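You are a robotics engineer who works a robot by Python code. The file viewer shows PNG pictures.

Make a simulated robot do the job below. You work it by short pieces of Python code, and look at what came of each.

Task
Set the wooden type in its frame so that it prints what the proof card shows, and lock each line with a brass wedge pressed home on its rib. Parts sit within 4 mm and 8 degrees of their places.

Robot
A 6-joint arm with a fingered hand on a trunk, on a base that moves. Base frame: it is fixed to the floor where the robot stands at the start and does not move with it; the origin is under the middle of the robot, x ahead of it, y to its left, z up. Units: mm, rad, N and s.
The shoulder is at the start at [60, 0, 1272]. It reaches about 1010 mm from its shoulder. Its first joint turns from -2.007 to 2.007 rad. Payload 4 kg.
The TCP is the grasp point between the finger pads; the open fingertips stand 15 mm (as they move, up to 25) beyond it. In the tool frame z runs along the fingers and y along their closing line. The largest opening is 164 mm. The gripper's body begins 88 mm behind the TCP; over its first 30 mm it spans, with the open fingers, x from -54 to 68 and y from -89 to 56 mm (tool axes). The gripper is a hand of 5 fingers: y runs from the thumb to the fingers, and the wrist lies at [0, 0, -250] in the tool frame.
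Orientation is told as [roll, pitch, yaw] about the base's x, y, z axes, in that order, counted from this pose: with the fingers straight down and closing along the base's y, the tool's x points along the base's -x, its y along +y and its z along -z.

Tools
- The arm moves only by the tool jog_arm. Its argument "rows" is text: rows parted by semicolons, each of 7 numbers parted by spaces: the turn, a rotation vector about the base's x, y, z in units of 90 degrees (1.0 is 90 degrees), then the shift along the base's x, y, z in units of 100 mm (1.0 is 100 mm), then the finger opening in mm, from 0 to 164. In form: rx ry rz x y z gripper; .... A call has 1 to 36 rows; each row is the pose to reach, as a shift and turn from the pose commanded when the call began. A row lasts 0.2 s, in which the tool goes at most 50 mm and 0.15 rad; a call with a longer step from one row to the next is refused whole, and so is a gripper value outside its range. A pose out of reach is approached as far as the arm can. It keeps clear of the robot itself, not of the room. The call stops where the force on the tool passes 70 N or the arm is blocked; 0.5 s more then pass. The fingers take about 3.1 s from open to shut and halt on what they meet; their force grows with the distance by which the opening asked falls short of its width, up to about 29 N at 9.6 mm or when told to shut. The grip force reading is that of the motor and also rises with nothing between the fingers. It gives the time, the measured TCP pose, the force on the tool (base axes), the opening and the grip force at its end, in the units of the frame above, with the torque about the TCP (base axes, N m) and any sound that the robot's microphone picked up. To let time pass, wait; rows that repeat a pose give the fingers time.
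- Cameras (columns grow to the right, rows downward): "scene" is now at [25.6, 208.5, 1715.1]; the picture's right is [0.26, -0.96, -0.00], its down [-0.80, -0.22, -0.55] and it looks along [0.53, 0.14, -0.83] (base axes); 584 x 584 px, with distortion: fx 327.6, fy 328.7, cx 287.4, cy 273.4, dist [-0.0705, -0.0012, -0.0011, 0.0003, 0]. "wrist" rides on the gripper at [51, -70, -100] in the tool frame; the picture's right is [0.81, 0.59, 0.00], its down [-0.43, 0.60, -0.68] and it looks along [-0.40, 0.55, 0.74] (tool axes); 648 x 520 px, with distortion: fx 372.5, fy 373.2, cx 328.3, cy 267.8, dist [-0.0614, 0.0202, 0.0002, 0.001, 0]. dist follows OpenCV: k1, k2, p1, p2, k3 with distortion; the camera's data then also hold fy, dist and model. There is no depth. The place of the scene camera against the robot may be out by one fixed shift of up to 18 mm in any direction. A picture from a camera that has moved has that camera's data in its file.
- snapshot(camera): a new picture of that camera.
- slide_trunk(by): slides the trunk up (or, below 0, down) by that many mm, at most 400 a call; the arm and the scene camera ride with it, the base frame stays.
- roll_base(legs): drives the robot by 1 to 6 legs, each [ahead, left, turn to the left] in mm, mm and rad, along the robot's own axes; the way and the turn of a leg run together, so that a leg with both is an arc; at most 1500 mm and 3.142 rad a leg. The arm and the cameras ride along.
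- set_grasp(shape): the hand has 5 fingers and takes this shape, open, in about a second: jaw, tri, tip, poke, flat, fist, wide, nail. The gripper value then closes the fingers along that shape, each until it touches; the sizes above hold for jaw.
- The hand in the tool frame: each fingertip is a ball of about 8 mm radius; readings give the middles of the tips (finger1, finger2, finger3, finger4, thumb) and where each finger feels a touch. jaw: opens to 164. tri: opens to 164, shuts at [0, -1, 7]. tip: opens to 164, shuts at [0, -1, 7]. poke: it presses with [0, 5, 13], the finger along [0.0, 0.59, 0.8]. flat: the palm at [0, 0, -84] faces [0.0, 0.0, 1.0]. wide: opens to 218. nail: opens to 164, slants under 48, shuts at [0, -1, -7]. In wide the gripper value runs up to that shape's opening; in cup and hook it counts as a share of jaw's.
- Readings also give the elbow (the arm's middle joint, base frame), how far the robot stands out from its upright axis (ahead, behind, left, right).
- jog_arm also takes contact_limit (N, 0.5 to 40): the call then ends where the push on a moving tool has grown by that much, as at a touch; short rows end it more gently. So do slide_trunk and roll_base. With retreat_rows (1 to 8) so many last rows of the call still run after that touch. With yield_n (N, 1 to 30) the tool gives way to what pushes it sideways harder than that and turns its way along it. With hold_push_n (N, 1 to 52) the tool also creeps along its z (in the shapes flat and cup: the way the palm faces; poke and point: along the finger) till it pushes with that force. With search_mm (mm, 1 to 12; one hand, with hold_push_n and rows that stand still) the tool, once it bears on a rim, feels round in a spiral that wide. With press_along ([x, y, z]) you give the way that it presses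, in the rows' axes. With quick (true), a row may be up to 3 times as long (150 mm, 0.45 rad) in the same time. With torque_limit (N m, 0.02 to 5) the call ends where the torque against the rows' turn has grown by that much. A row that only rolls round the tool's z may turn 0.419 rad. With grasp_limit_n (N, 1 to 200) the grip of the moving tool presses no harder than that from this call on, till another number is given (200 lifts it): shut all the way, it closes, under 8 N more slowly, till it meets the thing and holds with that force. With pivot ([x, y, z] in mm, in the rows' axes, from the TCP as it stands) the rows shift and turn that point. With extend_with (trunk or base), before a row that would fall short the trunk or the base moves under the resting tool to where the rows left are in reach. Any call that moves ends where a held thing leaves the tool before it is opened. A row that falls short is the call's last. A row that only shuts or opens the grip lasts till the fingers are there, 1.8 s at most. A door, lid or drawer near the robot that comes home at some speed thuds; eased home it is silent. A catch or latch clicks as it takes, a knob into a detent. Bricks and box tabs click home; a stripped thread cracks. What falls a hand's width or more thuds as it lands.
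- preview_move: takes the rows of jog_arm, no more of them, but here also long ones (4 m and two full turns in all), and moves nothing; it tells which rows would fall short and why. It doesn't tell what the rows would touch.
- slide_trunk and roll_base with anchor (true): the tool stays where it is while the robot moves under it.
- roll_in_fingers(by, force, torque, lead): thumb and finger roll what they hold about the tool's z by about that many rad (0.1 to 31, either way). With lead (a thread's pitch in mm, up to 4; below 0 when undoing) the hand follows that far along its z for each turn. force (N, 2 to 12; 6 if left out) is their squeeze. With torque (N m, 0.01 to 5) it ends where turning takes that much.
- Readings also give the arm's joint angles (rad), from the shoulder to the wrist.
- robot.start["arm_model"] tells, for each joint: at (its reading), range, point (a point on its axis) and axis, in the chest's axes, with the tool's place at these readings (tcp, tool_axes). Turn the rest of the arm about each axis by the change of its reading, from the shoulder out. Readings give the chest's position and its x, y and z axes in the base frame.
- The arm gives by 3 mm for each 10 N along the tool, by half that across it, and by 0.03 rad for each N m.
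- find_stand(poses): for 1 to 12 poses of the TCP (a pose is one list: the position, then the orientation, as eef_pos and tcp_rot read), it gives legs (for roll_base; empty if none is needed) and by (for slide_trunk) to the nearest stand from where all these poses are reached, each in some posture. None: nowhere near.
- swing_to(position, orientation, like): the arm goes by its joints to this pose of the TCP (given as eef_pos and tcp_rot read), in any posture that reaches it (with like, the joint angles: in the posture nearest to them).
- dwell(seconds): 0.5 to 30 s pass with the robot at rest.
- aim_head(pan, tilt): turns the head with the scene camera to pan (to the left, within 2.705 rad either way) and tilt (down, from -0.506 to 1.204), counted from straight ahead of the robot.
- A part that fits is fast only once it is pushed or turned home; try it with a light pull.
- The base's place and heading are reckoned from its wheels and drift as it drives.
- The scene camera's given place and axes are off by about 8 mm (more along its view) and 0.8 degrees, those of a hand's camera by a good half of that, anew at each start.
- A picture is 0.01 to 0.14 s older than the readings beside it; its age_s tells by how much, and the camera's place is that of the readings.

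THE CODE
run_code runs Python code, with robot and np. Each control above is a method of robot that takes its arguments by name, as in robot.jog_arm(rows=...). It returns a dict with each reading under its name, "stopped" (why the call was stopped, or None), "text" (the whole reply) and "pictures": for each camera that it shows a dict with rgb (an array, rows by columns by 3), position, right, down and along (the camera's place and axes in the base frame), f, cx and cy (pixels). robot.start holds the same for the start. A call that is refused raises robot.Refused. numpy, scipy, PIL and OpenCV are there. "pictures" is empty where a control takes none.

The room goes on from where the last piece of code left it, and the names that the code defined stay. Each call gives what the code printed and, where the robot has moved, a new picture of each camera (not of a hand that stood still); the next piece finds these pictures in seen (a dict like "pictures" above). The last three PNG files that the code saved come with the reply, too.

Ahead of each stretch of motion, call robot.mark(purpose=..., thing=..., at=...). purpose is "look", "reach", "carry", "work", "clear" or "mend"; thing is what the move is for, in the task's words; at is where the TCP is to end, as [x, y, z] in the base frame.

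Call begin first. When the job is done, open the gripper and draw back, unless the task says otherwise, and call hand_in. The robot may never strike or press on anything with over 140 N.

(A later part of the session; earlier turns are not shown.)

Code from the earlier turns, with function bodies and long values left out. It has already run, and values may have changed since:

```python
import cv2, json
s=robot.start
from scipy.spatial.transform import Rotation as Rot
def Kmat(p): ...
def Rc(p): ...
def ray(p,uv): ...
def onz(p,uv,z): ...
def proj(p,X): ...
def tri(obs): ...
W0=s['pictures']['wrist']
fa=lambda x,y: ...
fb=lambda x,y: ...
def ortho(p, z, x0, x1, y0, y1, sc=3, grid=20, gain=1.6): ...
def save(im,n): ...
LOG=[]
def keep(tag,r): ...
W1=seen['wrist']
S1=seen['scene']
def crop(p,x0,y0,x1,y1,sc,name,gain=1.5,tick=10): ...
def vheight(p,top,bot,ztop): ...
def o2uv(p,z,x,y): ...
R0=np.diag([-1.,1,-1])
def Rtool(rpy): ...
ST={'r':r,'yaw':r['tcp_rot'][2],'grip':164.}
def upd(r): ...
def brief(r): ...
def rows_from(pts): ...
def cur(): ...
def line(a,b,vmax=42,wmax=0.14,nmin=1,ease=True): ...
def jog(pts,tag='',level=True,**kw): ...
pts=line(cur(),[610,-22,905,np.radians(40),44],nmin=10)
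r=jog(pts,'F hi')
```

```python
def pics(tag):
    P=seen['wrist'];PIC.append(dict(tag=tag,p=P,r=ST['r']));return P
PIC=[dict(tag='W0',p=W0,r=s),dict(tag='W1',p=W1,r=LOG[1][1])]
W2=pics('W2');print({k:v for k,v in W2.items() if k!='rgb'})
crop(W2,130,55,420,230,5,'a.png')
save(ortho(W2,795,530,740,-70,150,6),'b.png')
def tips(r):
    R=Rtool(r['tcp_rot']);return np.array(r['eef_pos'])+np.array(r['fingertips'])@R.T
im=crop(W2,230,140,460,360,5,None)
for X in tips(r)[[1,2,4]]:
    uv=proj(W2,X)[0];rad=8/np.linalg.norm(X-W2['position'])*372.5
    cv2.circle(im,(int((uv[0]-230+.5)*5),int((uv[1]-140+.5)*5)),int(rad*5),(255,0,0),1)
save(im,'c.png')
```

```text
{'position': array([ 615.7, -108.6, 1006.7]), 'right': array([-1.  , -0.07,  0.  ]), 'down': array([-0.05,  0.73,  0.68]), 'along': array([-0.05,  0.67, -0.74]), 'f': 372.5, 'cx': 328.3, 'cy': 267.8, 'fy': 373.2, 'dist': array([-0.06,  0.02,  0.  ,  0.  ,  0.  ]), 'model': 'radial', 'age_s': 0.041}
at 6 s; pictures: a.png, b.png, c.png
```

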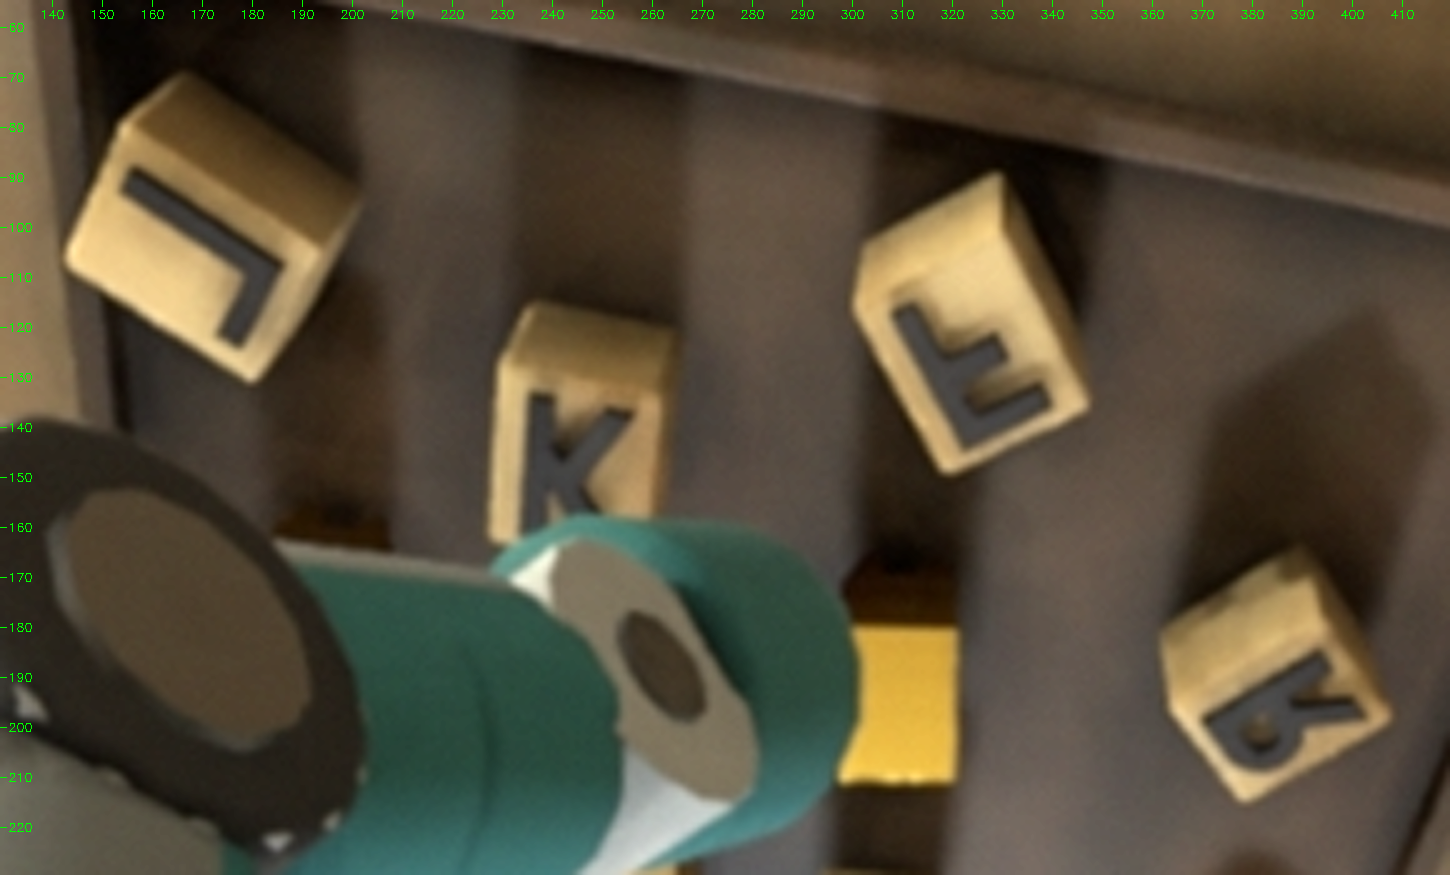

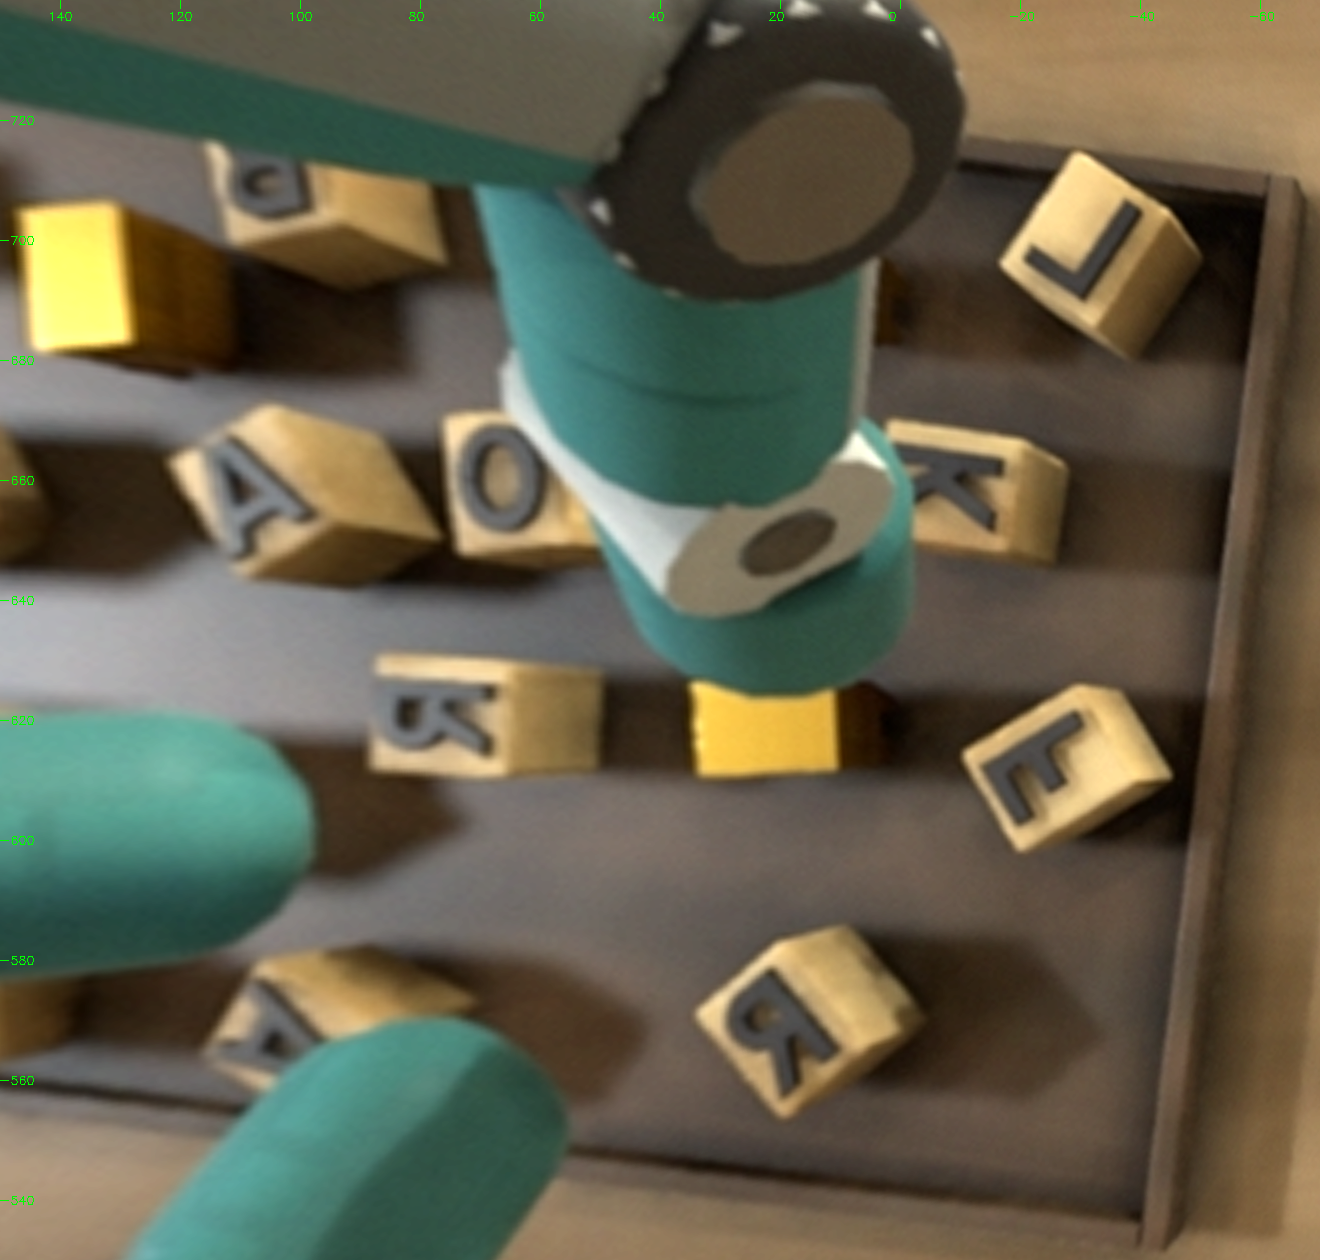

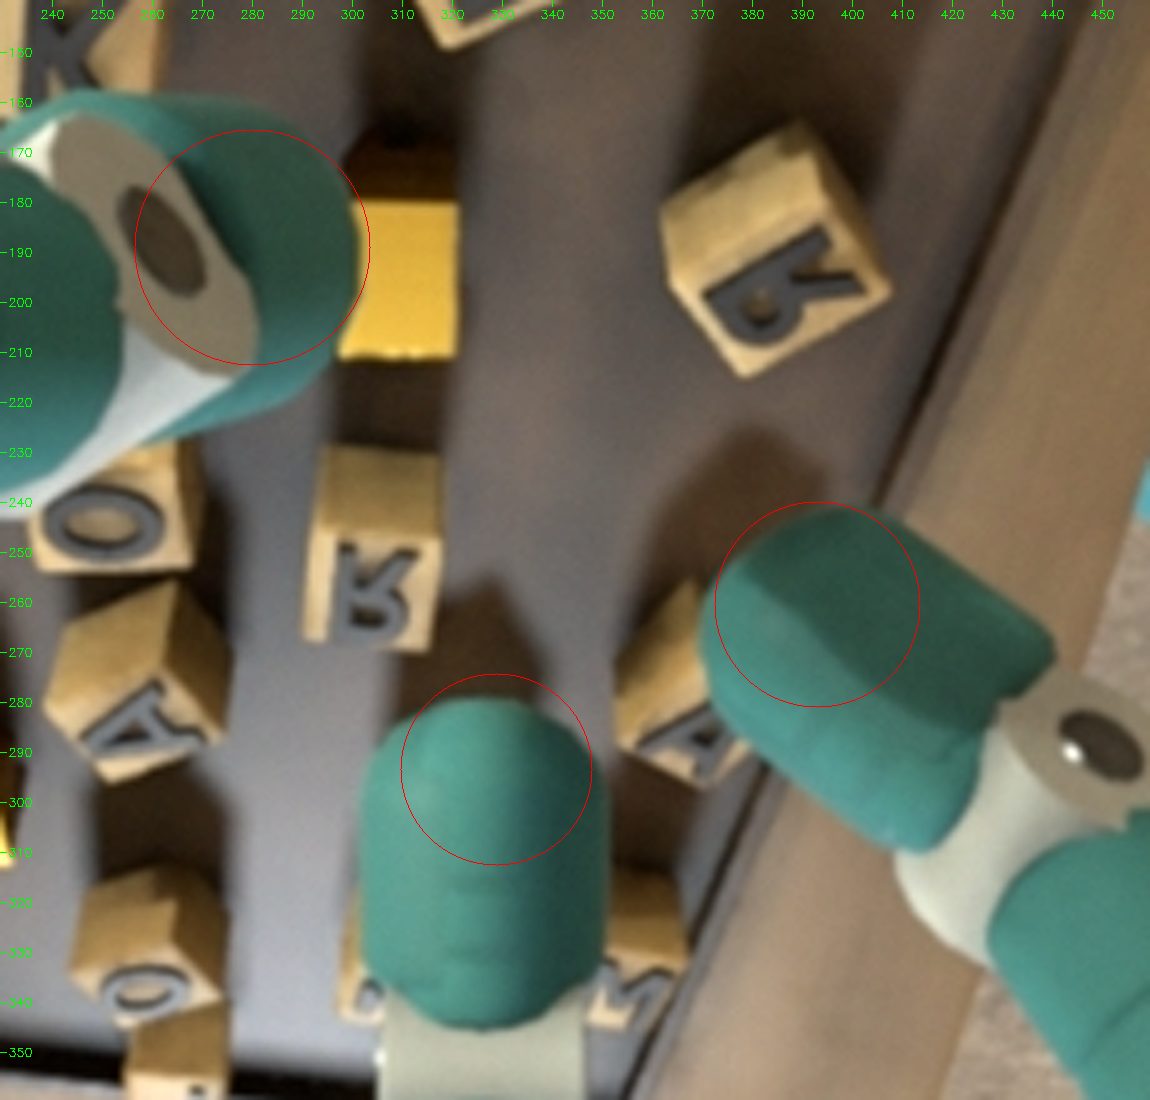

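```python
src=r'''
import scipy.sparse as sp
from scipy.ndimage import map_coordinates, gaussian_filter
CORN=np.array([[a,b,c] for c in(0,1) for a,b in((-.5,-.5),(.5,-.5),(.5,.5),(-.5,.5))],float)
FACES={'bot':(0,1,2,3),'top':(4,5,6,7),'v-':(0,1,5,4),'u+':(1,2,6,5),'v+':(2,3,7,6),'u-':(3,0,4,7)}
EDG=[]
for i in range(8):
    for j in range(i+1,8):
        fs=[k for k,f in FACES.items() if i in f and j in f]
        if len(fs)==2: EDG.append((i,j,fs))
# object frame: v = letter's up (angle th in the base), u = v turned left by 90 deg
def dims(o,G):
    if o['kind']=='L': return G['w'],G['h'],G['zb'],G['zt']
    return G['ww'],G['wh'],G['zb'],G['wzt']
def boxpts(o,G,loc):
    w,h,zb,zt=dims(o,G);c,s_=np.cos(o['th']),np.sin(o['th']);dz=o.get('dz',0)
    u=loc[:,0]*w;v=loc[:,1]*h
    return np.c_[o['x']+v*c-u*s_,o['y']+v*s_+u*c,dz+zb+loc[:,2]*(zt-zb)]
def cam(pc,G=None):
    G=G or GG;p=pc['p'];R=Rc(p);e=pc.get('e',np.zeros(6))
    pos=np.array(p['position'],float)+R.T@np.array([G['tx'],G['ty'],G['tz']])
    R=Rot.from_rotvec([G['rx'],G['ry'],G['rz']]).as_matrix()@R
    E=Rot.from_rotvec(e[3:]).as_matrix();piv=np.array(pc['r']['eef_pos'],float)
    pos=piv+E@(pos-piv)+e[:3];R=R@E.T
    return dict(p,position=pos,right=R[0],down=R[1],along=R[2],f=p['f']*(1+G['df']),fy=p['fy']*(1+G['df']))
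def hull(o,G,c):
    return cv2.convexHull(proj(c,boxpts(o,G,CORN)).astype(np.float32))
def fingermask(pc):
    if 'mask' in pc: return pc['mask']
    im=cv2.GaussianBlur(pc['p']['rgb'].astype(np.float32),(0,0),1)
    m=((im[...,1]-im[...,0])>9)&((im[...,1]-im[...,0])>0.25*im[...,1])
    m=cv2.morphologyEx(m.astype(np.uint8),cv2.MORPH_OPEN,np.ones((3,3)))
    m=cv2.dilate(m,np.ones((7,7)))
    for poly in pc.get('polys',[]): cv2.fillPoly(m,[np.array(poly,np.int32)],1)
    pc['mask']=m;return m
def sample(img,P): return map_coordinates(img,[P[...,1],P[...,0]],order=1,mode='nearest')
def findedge(img,P,N,rng,pol,thr):
    ts=np.arange(-rng-1,rng+1.01,.25);T=np.c_[-N[:,1],N[:,0]]
    Q=P[:,None]+ts[None,:,None]*N[:,None]
    I=(sample(img,Q)+sample(img,Q+.8*T[:,None])+sample(img,Q-.8*T[:,None]))/3
    g=(I[:,8:]-I[:,:-8])/2;tt=ts[4:-4]
    g=np.abs(g) if pol==0 else g*pol
    k=np.argmax(g*np.exp(-.5*(tt/(rng*1.2))**2),1);n=np.arange(len(k))
    for _ in range(4):
        k=np.clip(k,1,len(tt)-2);k=k+(g[n,k+1]>g[n,k])*1-((g[n,k-1]>g[n,k])&(g[n,k+1]<=g[n,k]))*1
    ok=(k>0)&(k<len(tt)-1);k=np.clip(k,1,len(tt)-2)
    W=np.clip(g-0.6*g[n,k][:,None],0,None)*(np.abs(tt[None]-tt[k][:,None])<=1.3)
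    t=(W*tt).sum(1)/(W.sum(1)+1e-9)
    return t,ok&(g[n,k]>thr),g[n,k]
def blockobs(pc,names,G,rng,objs=None):
    objs=objs or OBJ
    c=cam(pc,G);rgb=pc['p']['rgb'].astype(np.float32);img=gaussian_filter(rgb[...,0]*.7+rgb[...,1]*.3,.5);m=fingermask(pc)
    H={n:hull(objs[n],G,c) for n in pc['there']};out=[]
    for n in names:
        o=objs[n];C=boxpts(o,G,CORN)
        if ((C-c['position'])@c['along']).min()<40: continue
        uv=proj(c,C);ctr=C.mean(0)
        d=(ctr-c['position']);
        if d@c['along']/np.linalg.norm(d)<0.6: continue
        front={k:np.dot(C[list(f)].mean(0)-ctr,c['position']-C[list(f)].mean(0))>0 for k,f in FACES.items()}
        L=[];NN=[]
        for i,j,fs in EDG:
            if front[fs[0]]==front[fs[1]]: continue
            ln=np.linalg.norm(uv[i]-uv[j])
            if ln<6: continue
            k=max(1,min(10,int((ln-4)/2)));mg=max(2.2/ln,.1);t=np.linspace(mg,1-mg,k) if k>1 else np.array([.5])
            d=(uv[j]-uv[i])/ln;nn=np.array([-d[1],d[0]])
            if nn@(uv[i]-uv.mean(0))<0: nn=-nn
            L.append(CORN[i]+t[:,None]*(CORN[j]-CORN[i]));NN.append(np.tile(nn,(k,1)))
        if not L: continue
        L=np.vstack(L);N=np.vstack(NN);P=proj(c,boxpts(o,G,L))
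        ok=(P[:,0]>5)&(P[:,0]<642)&(P[:,1]>5)&(P[:,1]<514)
        if not ok.any(): continue
        ok&=sample(m.astype(float),P)<.01
        for n2,h in H.items():
            if n2!=n and np.linalg.norm(h[:,0].mean(0)-uv.mean(0))<150:
                ok&=np.array([cv2.pointPolygonTest(h,(float(a),float(b)),True)<-3 for a,b in P])
        t,ok2,g=findedge(img,P,N,rng,-1,6);ok&=ok2
        Q=P+t[:,None]*N;qi=Q-2*N
        r_,b_=sample(rgb[...,0],qi),sample(rgb[...,2],qi);ok&=(r_>1.35*b_)&(r_>55)
        if ok.sum()>2: out.append(dict(pc=pc,obj=n,L=L[ok],N=N[ok],Q=Q[ok]))
    return out
def predict(ob,G,c=None,o=None):
    c=c or cam(ob['pc'],G)
    if ob['obj']=='frame': X=framepts(ob['L'],G);bias=ob['B']*G['bias']
    else: X=boxpts(o or OBJ[ob['obj']],G,ob['L']);bias=G['bias']
    return ((proj(c,X)-ob['Q'])*ob['N']).sum(1)+bias
def solve(obs,G,gfree,ofree,pfree,iters=3,sig=0.6,hub=0.5):
    names=[('g',k) for k in gfree]+[('o',n,k) for n in ofree for k in('x','y','th')]+[('p',id(pc),k) for pc in pfree for k in range(6)]
    ix={n:i for i,n in enumerate(names)};nP=len(names)
    for pc in pfree: pc.setdefault('e',np.zeros(6))
    pcs={id(ob['pc']):ob['pc'] for ob in obs}
    CAMK=('tx','ty','tz','rx','ry','rz','df')
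    for it in range(iters):
        A=np.zeros((nP,nP));b=np.zeros(nP);res=[]
        C0={k:cam(pc,G) for k,pc in pcs.items()}
        Gs={k:dict(G,**{k:G[k]+1e-4}) for k in gfree}
        CG={(k,g):cam(pc,Gs[g]) for k,pc in pcs.items() for g in gfree if g in CAMK}
        CP={(k,j):cam(dict(pc,e=pc['e']+1e-4*np.eye(6)[j]),G) for k,pc in pcs.items() if ('p',k,0) in ix for j in range(6)}
        for ob in obs:
            k=id(ob['pc']);r0=predict(ob,G,C0[k]);cols=[];J=[]
            for g in gfree:
                if g not in CAMK and g!='bias' and (g in FRK)!=(ob['obj']=='frame'): continue
                cols.append(ix[('g',g)]);J.append(predict(ob,Gs[g],CG.get((k,g),C0[k])))
            if ('o',ob['obj'],'x') in ix:
                o=OBJ[ob['obj']]
                for q in('x','y','th'):
                    cols.append(ix[('o',ob['obj'],q)]);J.append(predict(ob,G,C0[k],dict(o,**{q:o[q]+1e-4})))
            if ('p',k,0) in ix:
                for j in range(6): cols.append(ix[('p',k,j)]);J.append(predict(ob,G,CP[(k,j)]))
            res.append(r0);ob['res']=r0
            if not cols: continue
            J=(np.array(J).T-r0[:,None])/1e-4;w=1/(1+(r0/hub)**2)/sig**2
            A[np.ix_(cols,cols)]+=J.T@(J*w[:,None]);b[cols]-=J.T@(w*r0)
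        for g in gfree:
            m_,s_=PRI.get(g,(G[g],10));i=ix[('g',g)];A[i,i]+=1/s_**2;b[i]-=(G[g]-m_)/s_**2
        for n in ofree:
            for q,s_ in(('x',3),('y',3),('th',.1)): i=ix[('o',n,q)];A[i,i]+=1/s_**2
        for pc in pfree:
            sg=pc.get('sg',[.3,.3,.3,.0015,.0015,.0015])
            for j in range(6): i=ix[('p',id(pc),j)];A[i,i]+=1/sg[j]**2;b[i]-=pc['e'][j]/sg[j]**2
        if 'EXTRA' in globals():
            for f in EXTRA:
                r0=np.atleast_1d(f(G));cols=[ix[('g',g)] for g in gfree]
                if cols:
                    J=np.array([(np.atleast_1d(f(Gs[g]))-r0)/1e-4 for g in gfree]).T
                    A[np.ix_(cols,cols)]+=J.T@J;b[cols]-=J.T@r0
        dx=np.linalg.solve(A,b)
        for g in gfree: G[g]+=dx[ix[('g',g)]]
        for n in ofree:
            for q in('x','y','th'): OBJ[n][q]+=dx[ix[('o',n,q)]]
        for pc in pfree: pc['e']=pc['e']+np.array([dx[ix[('p',id(pc),j)]] for j in range(6)])
    res=np.concatenate(res);sd=np.sqrt(np.diag(np.linalg.inv(A)))
    return np.median(np.abs(res)),len(res),{n:sd[i] for n,i in ix.items()}
def overlay(pc,box,sc,obs=None,name=None,gain=1.4,objs=None):
    x0,y0,x1,y1=box;im=crop(pc['p'],x0,y0,x1,y1,sc,None,gain,20);c=cam(pc)
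    f=lambda q:(int((q[0]-x0+.5)*sc*16),int((q[1]-y0+.5)*sc*16))
    for n in pc['there']:
        C=boxpts((objs or OBJ)[n],GG,CORN)
        if ((C-c['position'])@c['along']).min()<40: continue
        uv=proj(c,C)
        if np.abs(uv).max()>1500: continue
        for i,j,fs in EDG:
            if 'top' in fs: cv2.line(im,f(uv[i]),f(uv[j]),(255,0,0) if 'v+' not in fs else (0,120,255),1,cv2.LINE_AA,4)
    for ob in obs or []:
        if ob['pc'] is pc:
            for q in ob['Q']: cv2.circle(im,f(q),24,(0,255,0),-1,cv2.LINE_AA,4)
    if name: save(im,name)
    return im
'''
exec(src)
FRK=set()
GG=dict(w=19.5,h=23.5,zb=765.,zt=787.,ww=17.,wh=24.,wzt=784.,tx=0,ty=0,tz=0,rx=0,ry=0,rz=0,df=0,bias=0)
PRI=dict(tx=(0,3),ty=(0,3),tz=(0,3),rx=(0,.006),ry=(0,.006),rz=(0,.006),df=(0,.002),bias=(0,.2))
# centres in the W1 top view at z=795 (pixels of that view) and the letters' up directions
init={'I1':((308,265),14),'B1':((722,264),13),'Y1':((922,298),197),'L1':((1272,314),-35),'L2':((268,487),-92),'O1':((428,474),27),'A1':((714,488),205),'O2':((882,474),3),'K':((1182,480),84),'R1':((838,635),88),'I2':((432,670),-8),'Y2':((608,693),-52),'B2':((277,735),12),'M':((452,832),-100),'A2':((738,855),-118),'W1':((594,340),5),'W2':((1066,333),84),'W3':((1056,645),92)}
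OBJ={}
for n,((cx,cy),a) in init.items():
    X=onz(W1,[o2uv(W1,795,780-cy/4,290-cx/4)],787)[0]
    OBJ[n]=dict(kind='W' if n[0]=='W' else 'L',x=X[0],y=X[1],th=np.radians(a))
for n,uv,a in(('F',(324,127),122),('R2',(386,197),40)):
    X=onz(W2,[uv],787)[0];OBJ[n]=dict(kind='L',x=X[0],y=X[1],th=np.radians(a))
for pc in PIC: pc['there']=list(OBJ)
PIC[0]['sg']=[5,5,1,.003,.003,.01]
POLY44=[[(0,450),(60,190),(120,132),(180,145),(205,165),(250,155),(305,170),(303,220),(188,250),(188,520),(0,520)],[(300,330),(352,330),(356,520),(296,520)],[(405,290),(440,265),(470,285),(505,345),(540,150),(590,0),(648,0),(648,520),(465,520),(465,400)]]
PIC[2]['polys']=POLY44
overlay(PIC[0],(260,170,470,360),6,name='a.png');overlay(PIC[1],(160,0,450,250),4,name='b.png');overlay(PIC[2],(130,50,430,380),4,name='c.png');
```

```text
at 6 s; pictures: a.png, b.png, c.png
```

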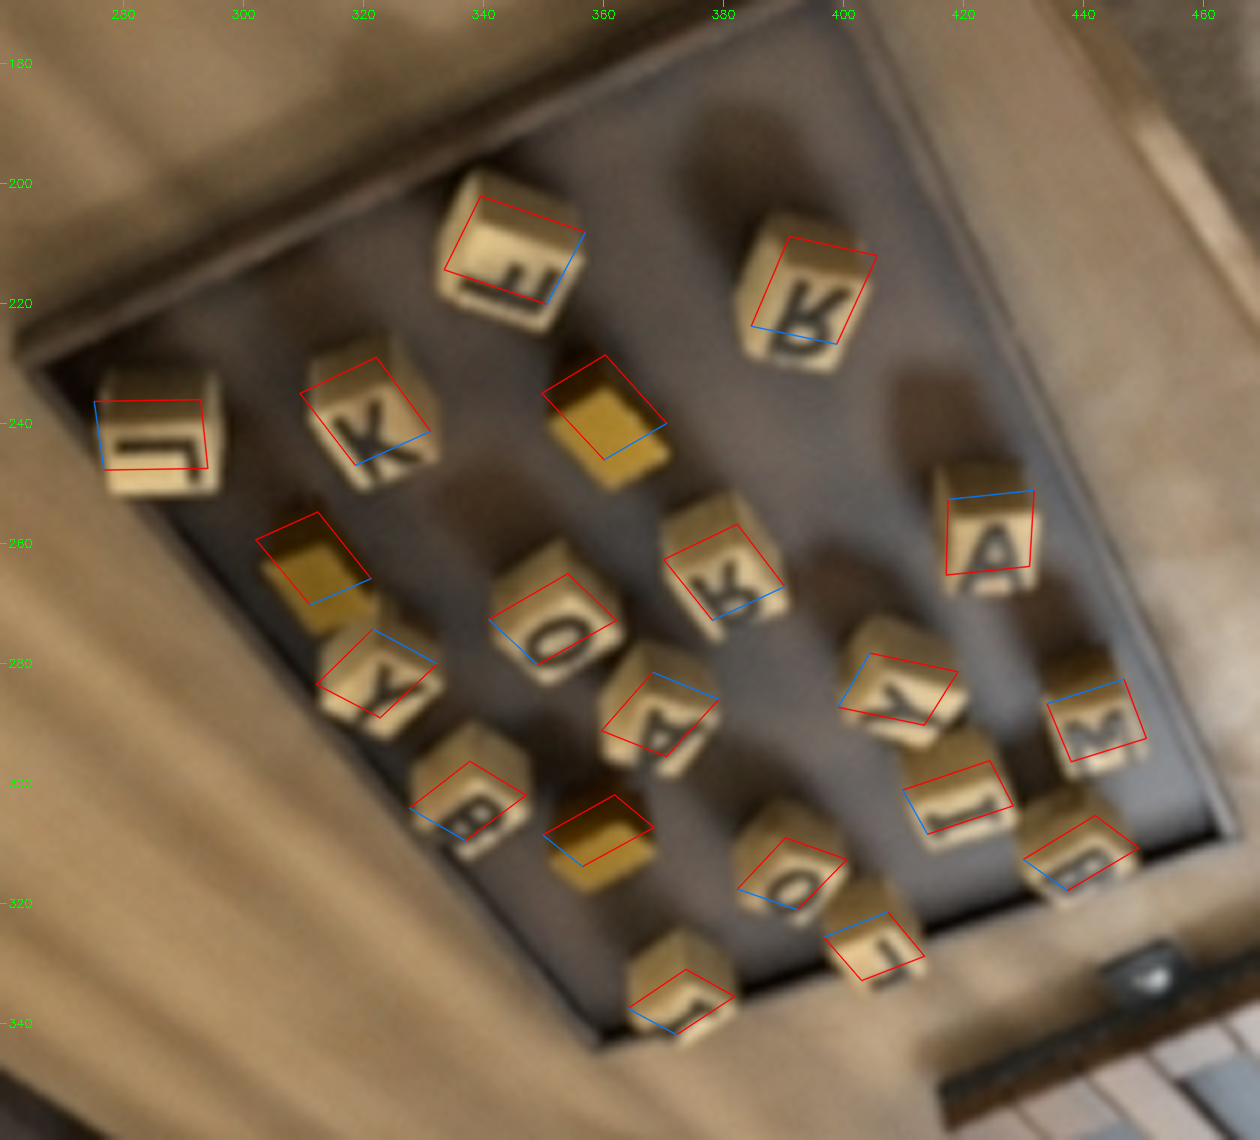

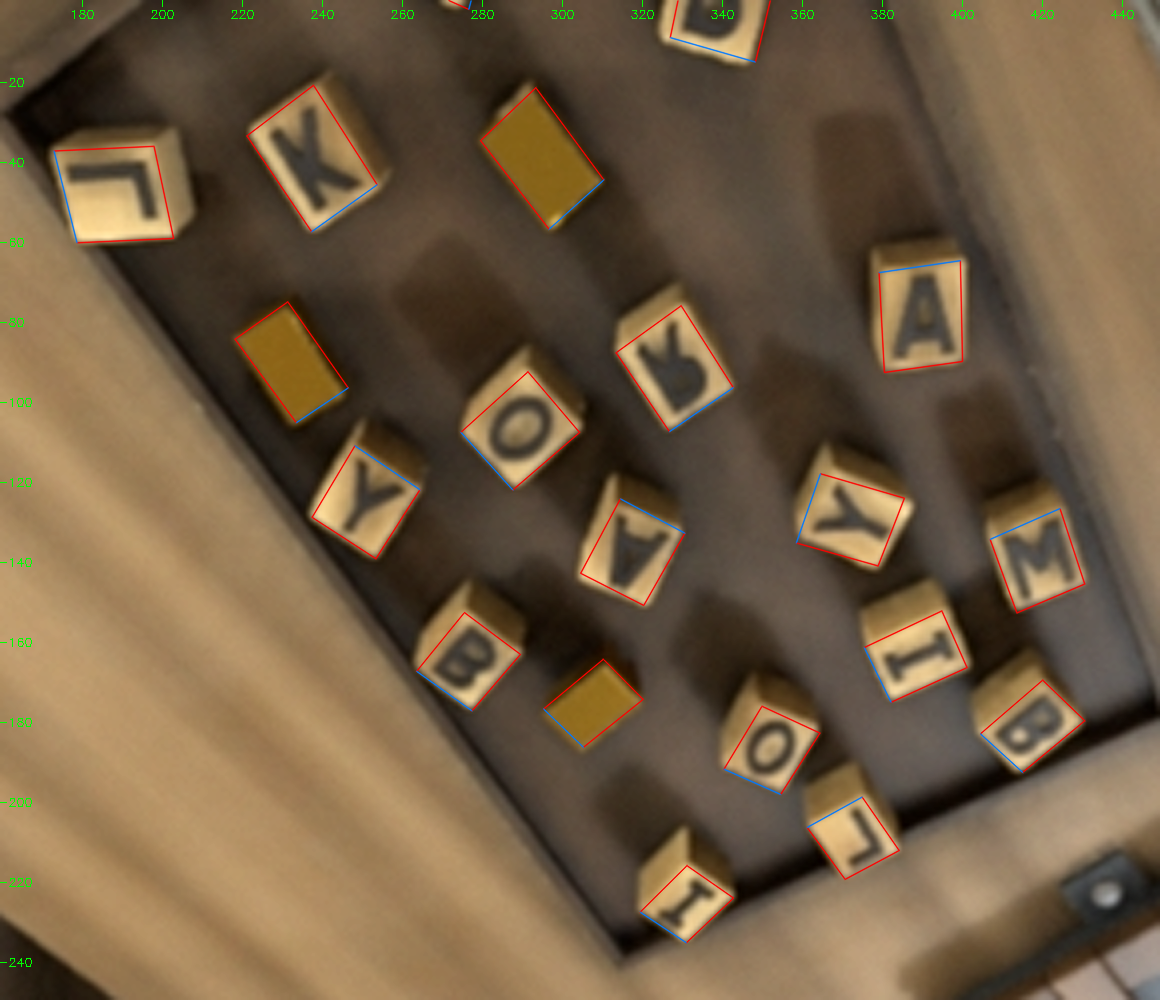

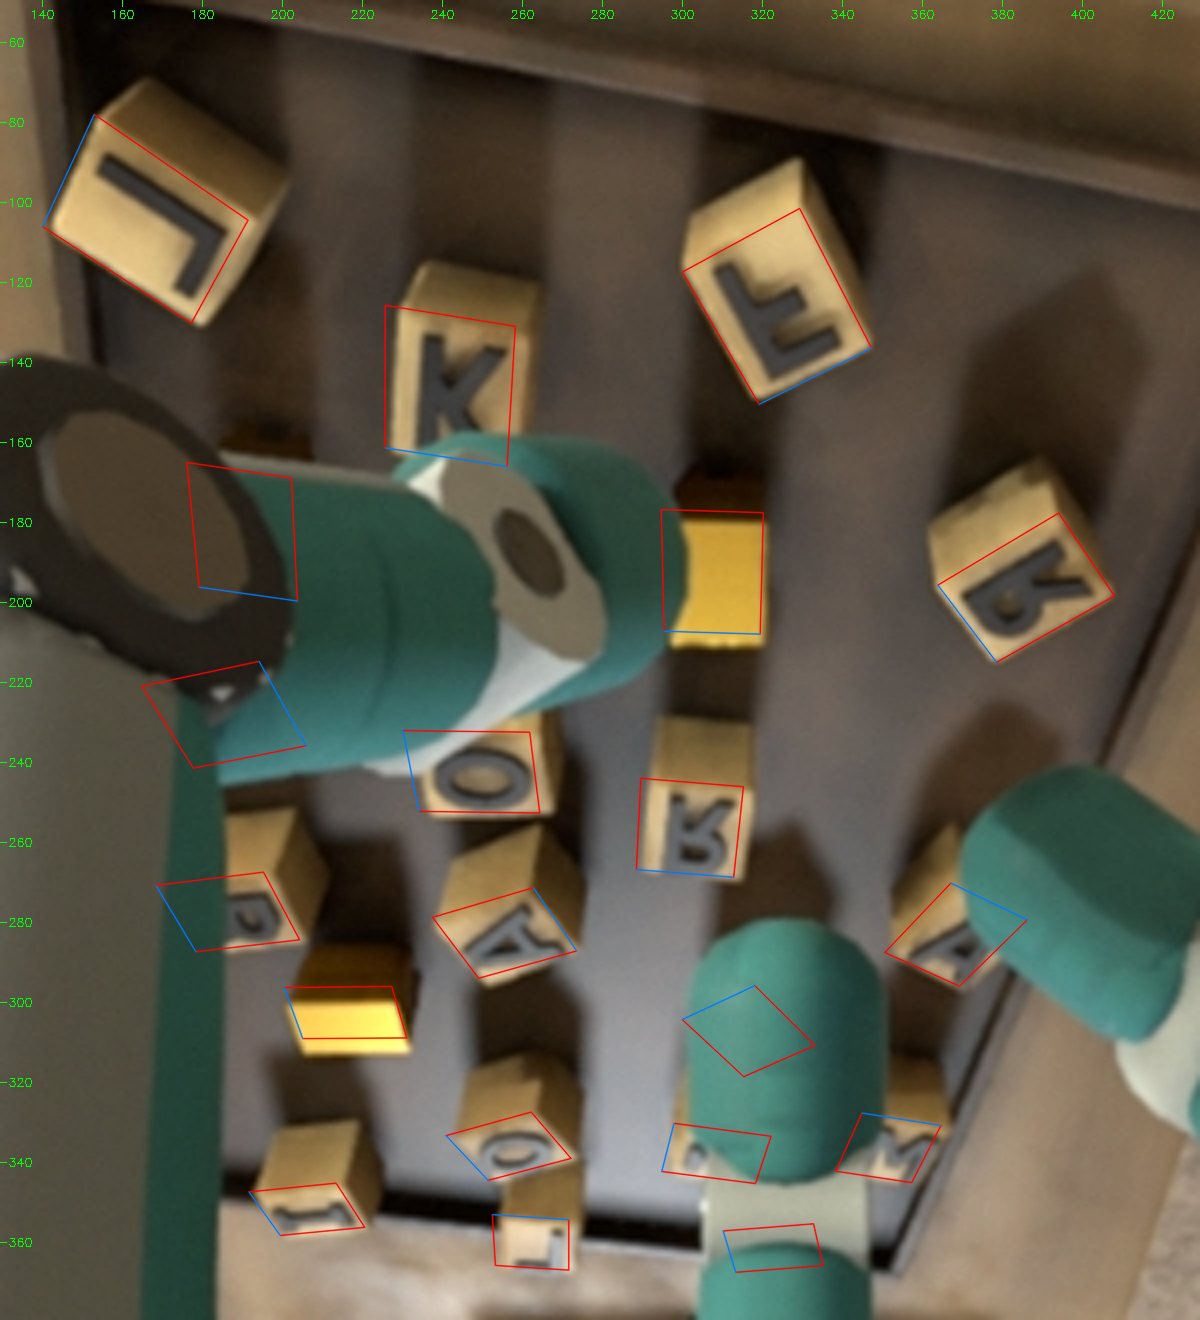

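```python
src=src.replace("if front[fs[0]]==front[fs[1]]: continue","if (front[fs[0]]==front[fs[1]] if o['kind']=='L' else 'top' not in fs): continue").replace("if nn@(uv[i]-uv.mean(0))<0","if nn@(uv[i]-(uv if o['kind']=='L' else uv[4:]).mean(0))<0")
exec(src)
PIC[0]['e']=np.array([-2.,-8,0,0,0,0]);GG['wzt']=786
GF=['w','h','zb','zt','ww','wh','wzt','tx','ty','tz','rx','ry','rz','df','bias']
for rng in(4,3,2.5,2,2):
    obs=sum([blockobs(pc,list(OBJ),GG,rng) for pc in PIC],[])
    m,n,sd=solve(obs,GG,GF,list(OBJ),PIC,hub=rng/4);print(m,n)
def showG(sd,ks): print({k:(round(GG[k],4 if abs(GG[k])<.05 else 2),round(sd[('g',k)],4 if abs(GG[k])<.05 else 2)) for k in ks}.__repr__().replace('np.float64',''))
showG(sd,GF)
for pc in PIC: print(pc['e'][:3],pc['e'][3:]*1000)
for n,o in OBJ.items(): print(n,round(o['x'],1),round(o['y'],1),round(np.degrees(o['th']),1))
overlay(PIC[0],(260,170,470,360),6,obs,name='a.png');overlay(PIC[1],(160,0,450,250),4,obs,name='b.png');overlay(PIC[2],(130,50,430,380),4,obs,name='c.png');
```

```text
0.21626554039964058 1104
0.1723189605918119 1062
0.15334168974545975 1063
0.13819931987286418 1040
0.13532073050142934 1038
{'w': ((19.68), (0.17)), 'h': ((23.67), (0.16)), 'zb': ((768.27), (2.79)), 'zt': ((788.32), (2.77)), 'ww': ((15.95), (0.23)), 'wh': ((23.96), (0.23)), 'wzt': ((788.19), (2.78)), 'tx': ((-0.96), (1.06)), 'ty': ((0.62), (1.91)), 'tz': ((0.57), (2.08)), 'rx': ((-0.0027), (0.0018)), 'ry': ((-0.0028), (0.0032)), 'rz': ((-0.0028), (0.0031)), 'df': ((-0.0013), (0.0018)), 'bias': ((0.26), (0.08))}
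[-2.95 -4.72  0.04] [-1.84  0.16 -0.62]
[ 0.01  0.01 -0.02] [0.45 0.64 0.36]
[0.01 0.01 0.02] [ 0.24 -0.26 -0.33]
I1 714.8 215.9 13.6
B1 715.5 110.8 12.4
Y1 707.1 60.4 196.8
L1 702.9 -28.6 -33.4
L2 658.3 226.8 -94.0
O1 661.7 185.3 30.3
A1 659.3 113.9 211.0
O2 661.7 70.6 5.9
K 660.4 -4.8 81.1
R1 621.1 81.9 86.6
I2 611.7 185.4 -9.7
Y2 605.3 141.9 -59.9
B2 596.6 224.9 8.3
M 570.7 180.3 -102.8
A2 564.8 108.0 -119.3
W1 696.3 144.3 5.3
W2 698.0 24.3 80.6
W3 619.1 26.6 92.7
F 612.0 -22.1 120.5
R2 567.0 23.8 39.8
at 6 s; pictures: a.png, b.png, c.png
```

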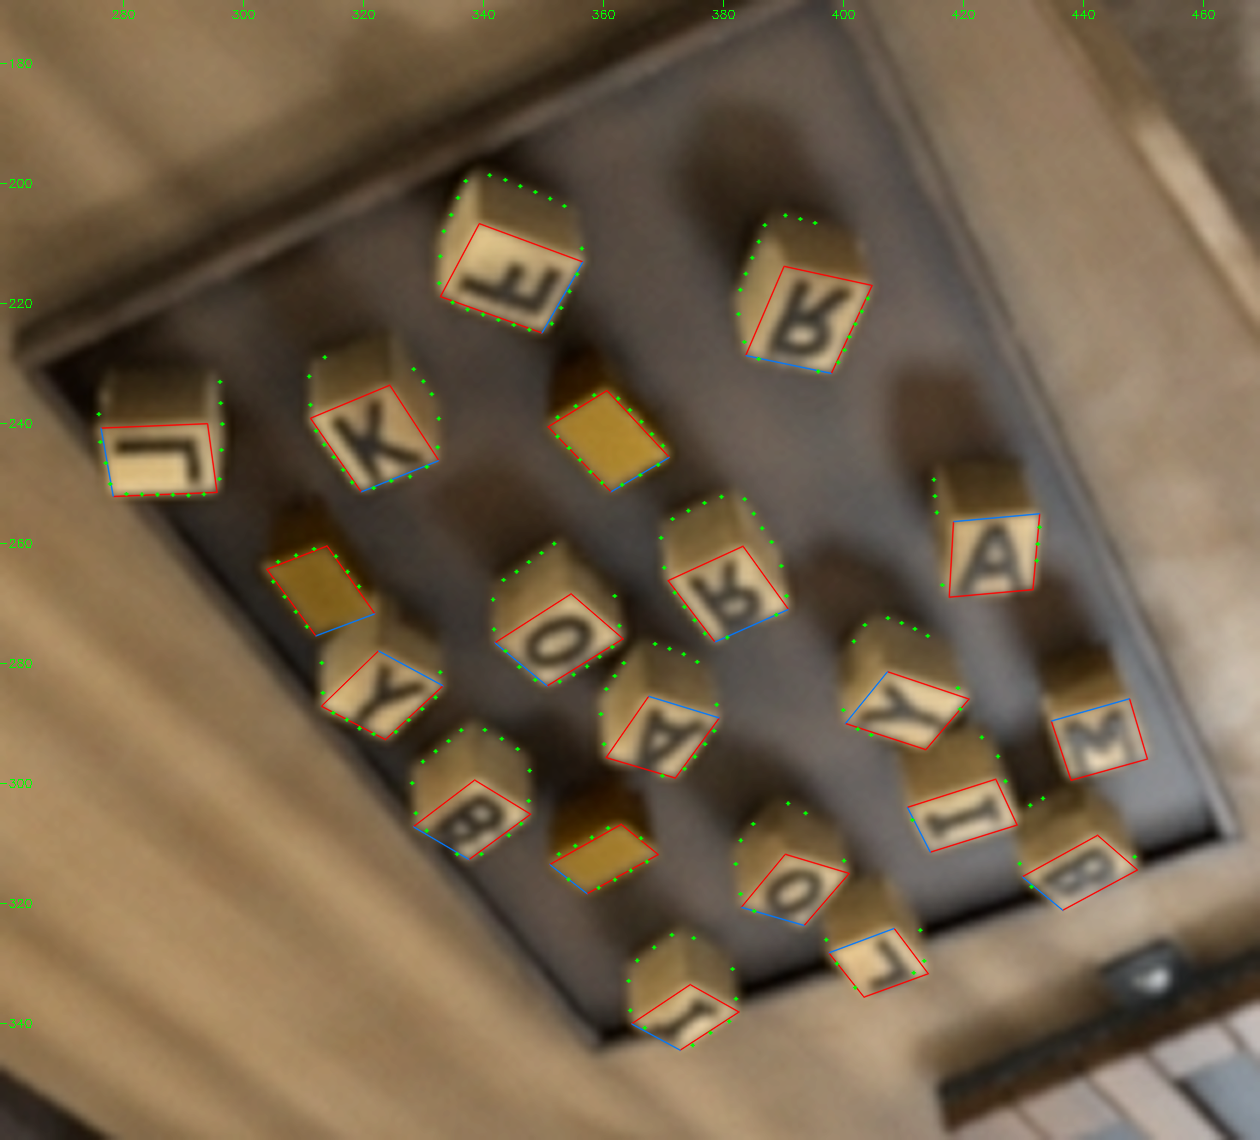

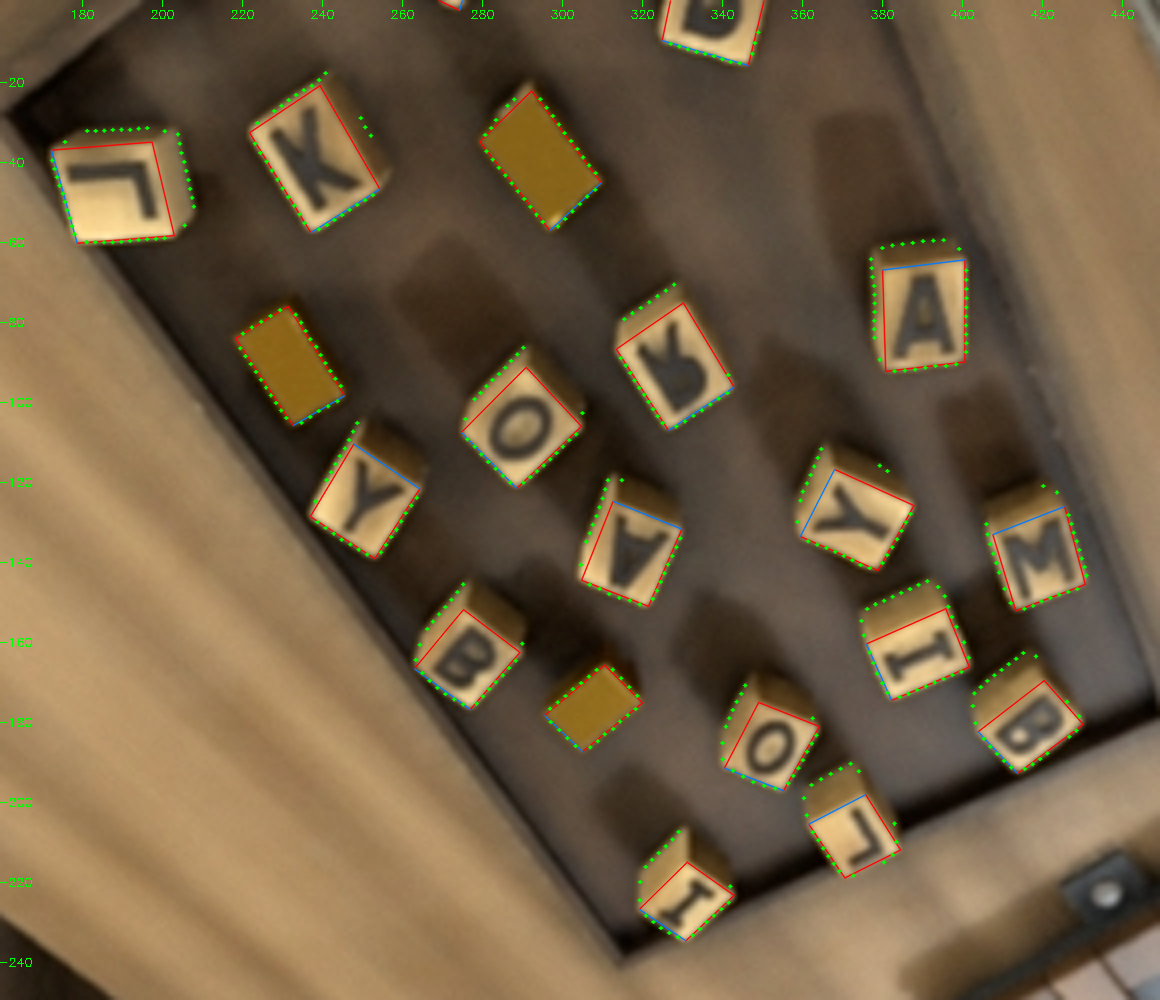

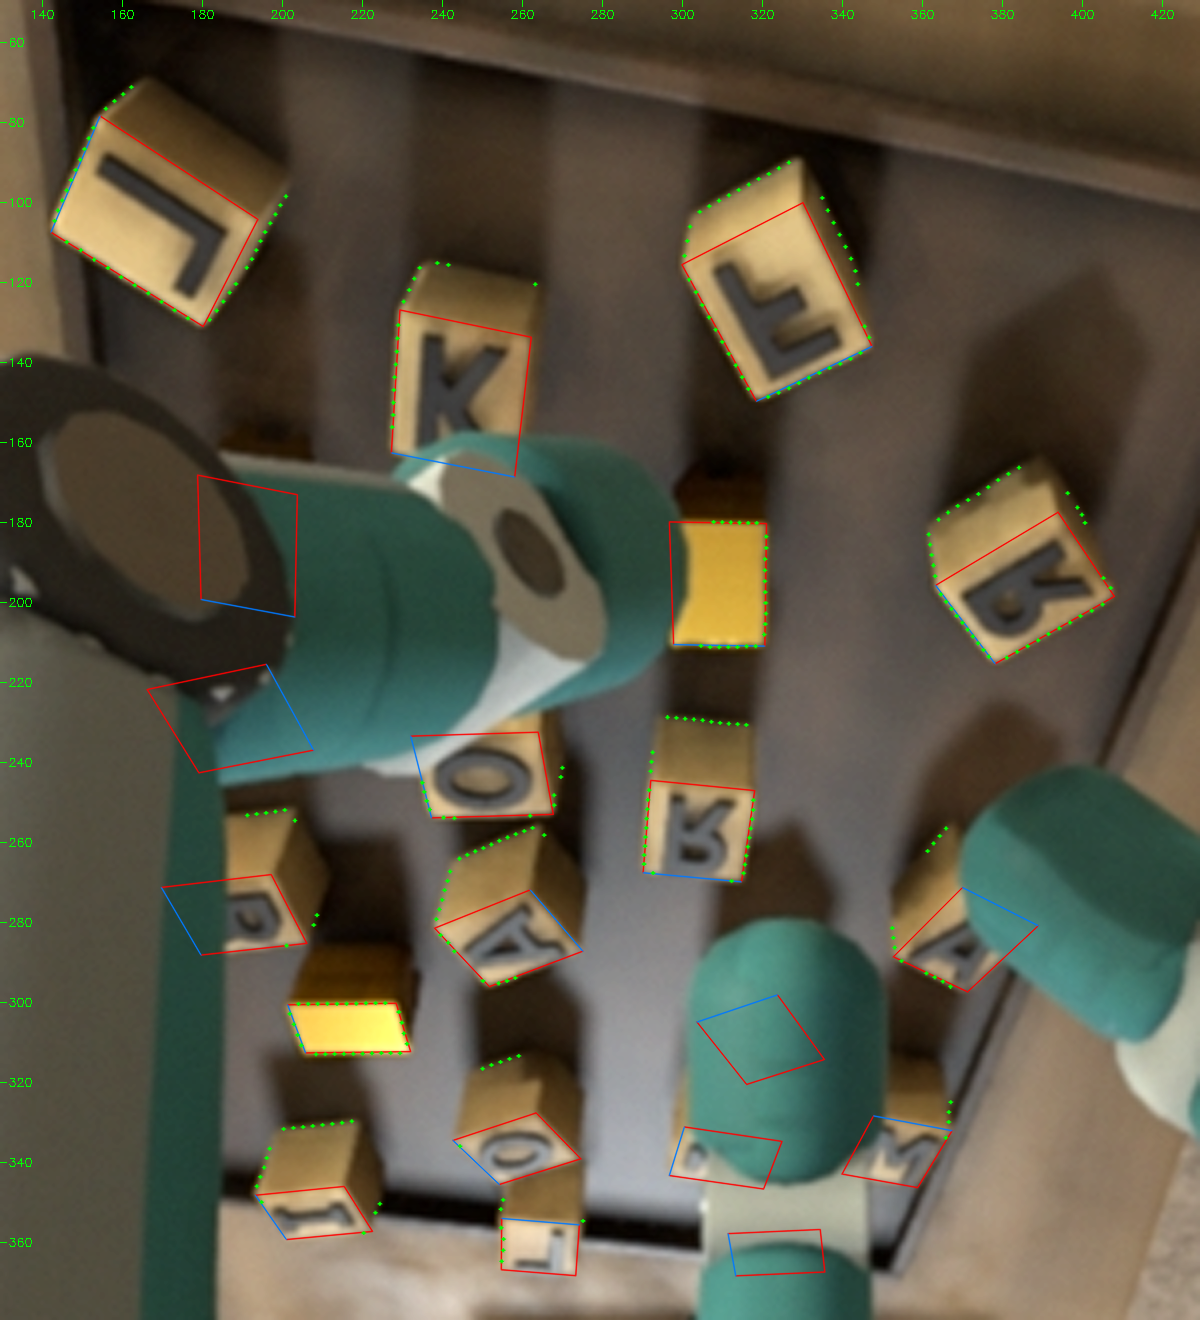

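```python
r=PIC[2]['r'];Rt=Rtool(r['tcp_rot']);c=cam(PIC[2])
o=Rt.T@(c['position']-r['eef_pos']);print('cam in tool',o)
def onplane(uv,n,off):
    d=Rt.T@ray(c,[uv])[0];n=np.array(n);t=(off-o@n)/(d@n);return o+t*d
print('thumb DIP',onplane((262,188),[1,0,0],8),'PIP',onplane((160,180),[1,0,0],10))
a=np.radians(36);rad=np.array([-np.sin(a),np.cos(a),0]);n=np.array([-np.cos(a),-np.sin(a),0]);n=n*np.sign(o@n)
for off in(7,9):
    X=onplane((450,289),n,off);print('f3 DIP r,z',X@rad,X[2],o@n)
print(r['text'])
crop(S1,440,200,584,340,6,'a.png');crop(seen['scene'],440,240,584,380,7,'b.png',gain=1.8)
crop(W2,280,230,560,520,4,'c.png');
```

```text
cam in tool [  49.25  -70.08 -101.6 ]
thumb DIP [  8.   -41.02 -20.01] PIP [ 10.   -62.08 -48.32]
f3 DIP r,z -97.8742609962225 -113.48706781595266 1.3496199569096217
f3 DIP r,z -102.20227666314693 -117.69597295403999 1.3496199569096217
t: 6.3
eef_pos: [609.0, -22.5, 905.0]
tcp_rot: [0.0, 0.002, 0.699]
force: [0.0, 0.0, 0.2]
wrist_torque: [0.03, 0.0, 0.03]
width: 44.6
gripper_force: 0.0
shape: tip
fingertips: [[108.8, -34.1, -6.2], [15.1, 20.7, 5.1], [-15.3, 20.7, 4.6], [-108.9, -34.6, -7.1], [0.3, -28.2, 5.4]]
joint angles: [0.494, 0.836, 0.0, 1.749, 0.0, 0.557, -2.768]
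elbow: [391.2, 95.6, 1478.9]
joints allow a turn about the tool's z of: [5.76, -0.175]
trunk travel left (down, up): [-800.0, 190.0]
robot x, y, heading: [76.4, 231.8, 0.002]
stands out: [651.0, 340.0, 321.0, 371.0]
chest position: [80.3, 232.4, 1271.6]
chest axes: [[1.0, -0.003, -0.0016], [0.003, 1.0, 0.0002], [0.0016, -0.0002, 1.0]]
head pan, tilt: [0.265, 0.984]
at 6 s; pictures: a.png, b.png, c.png
```

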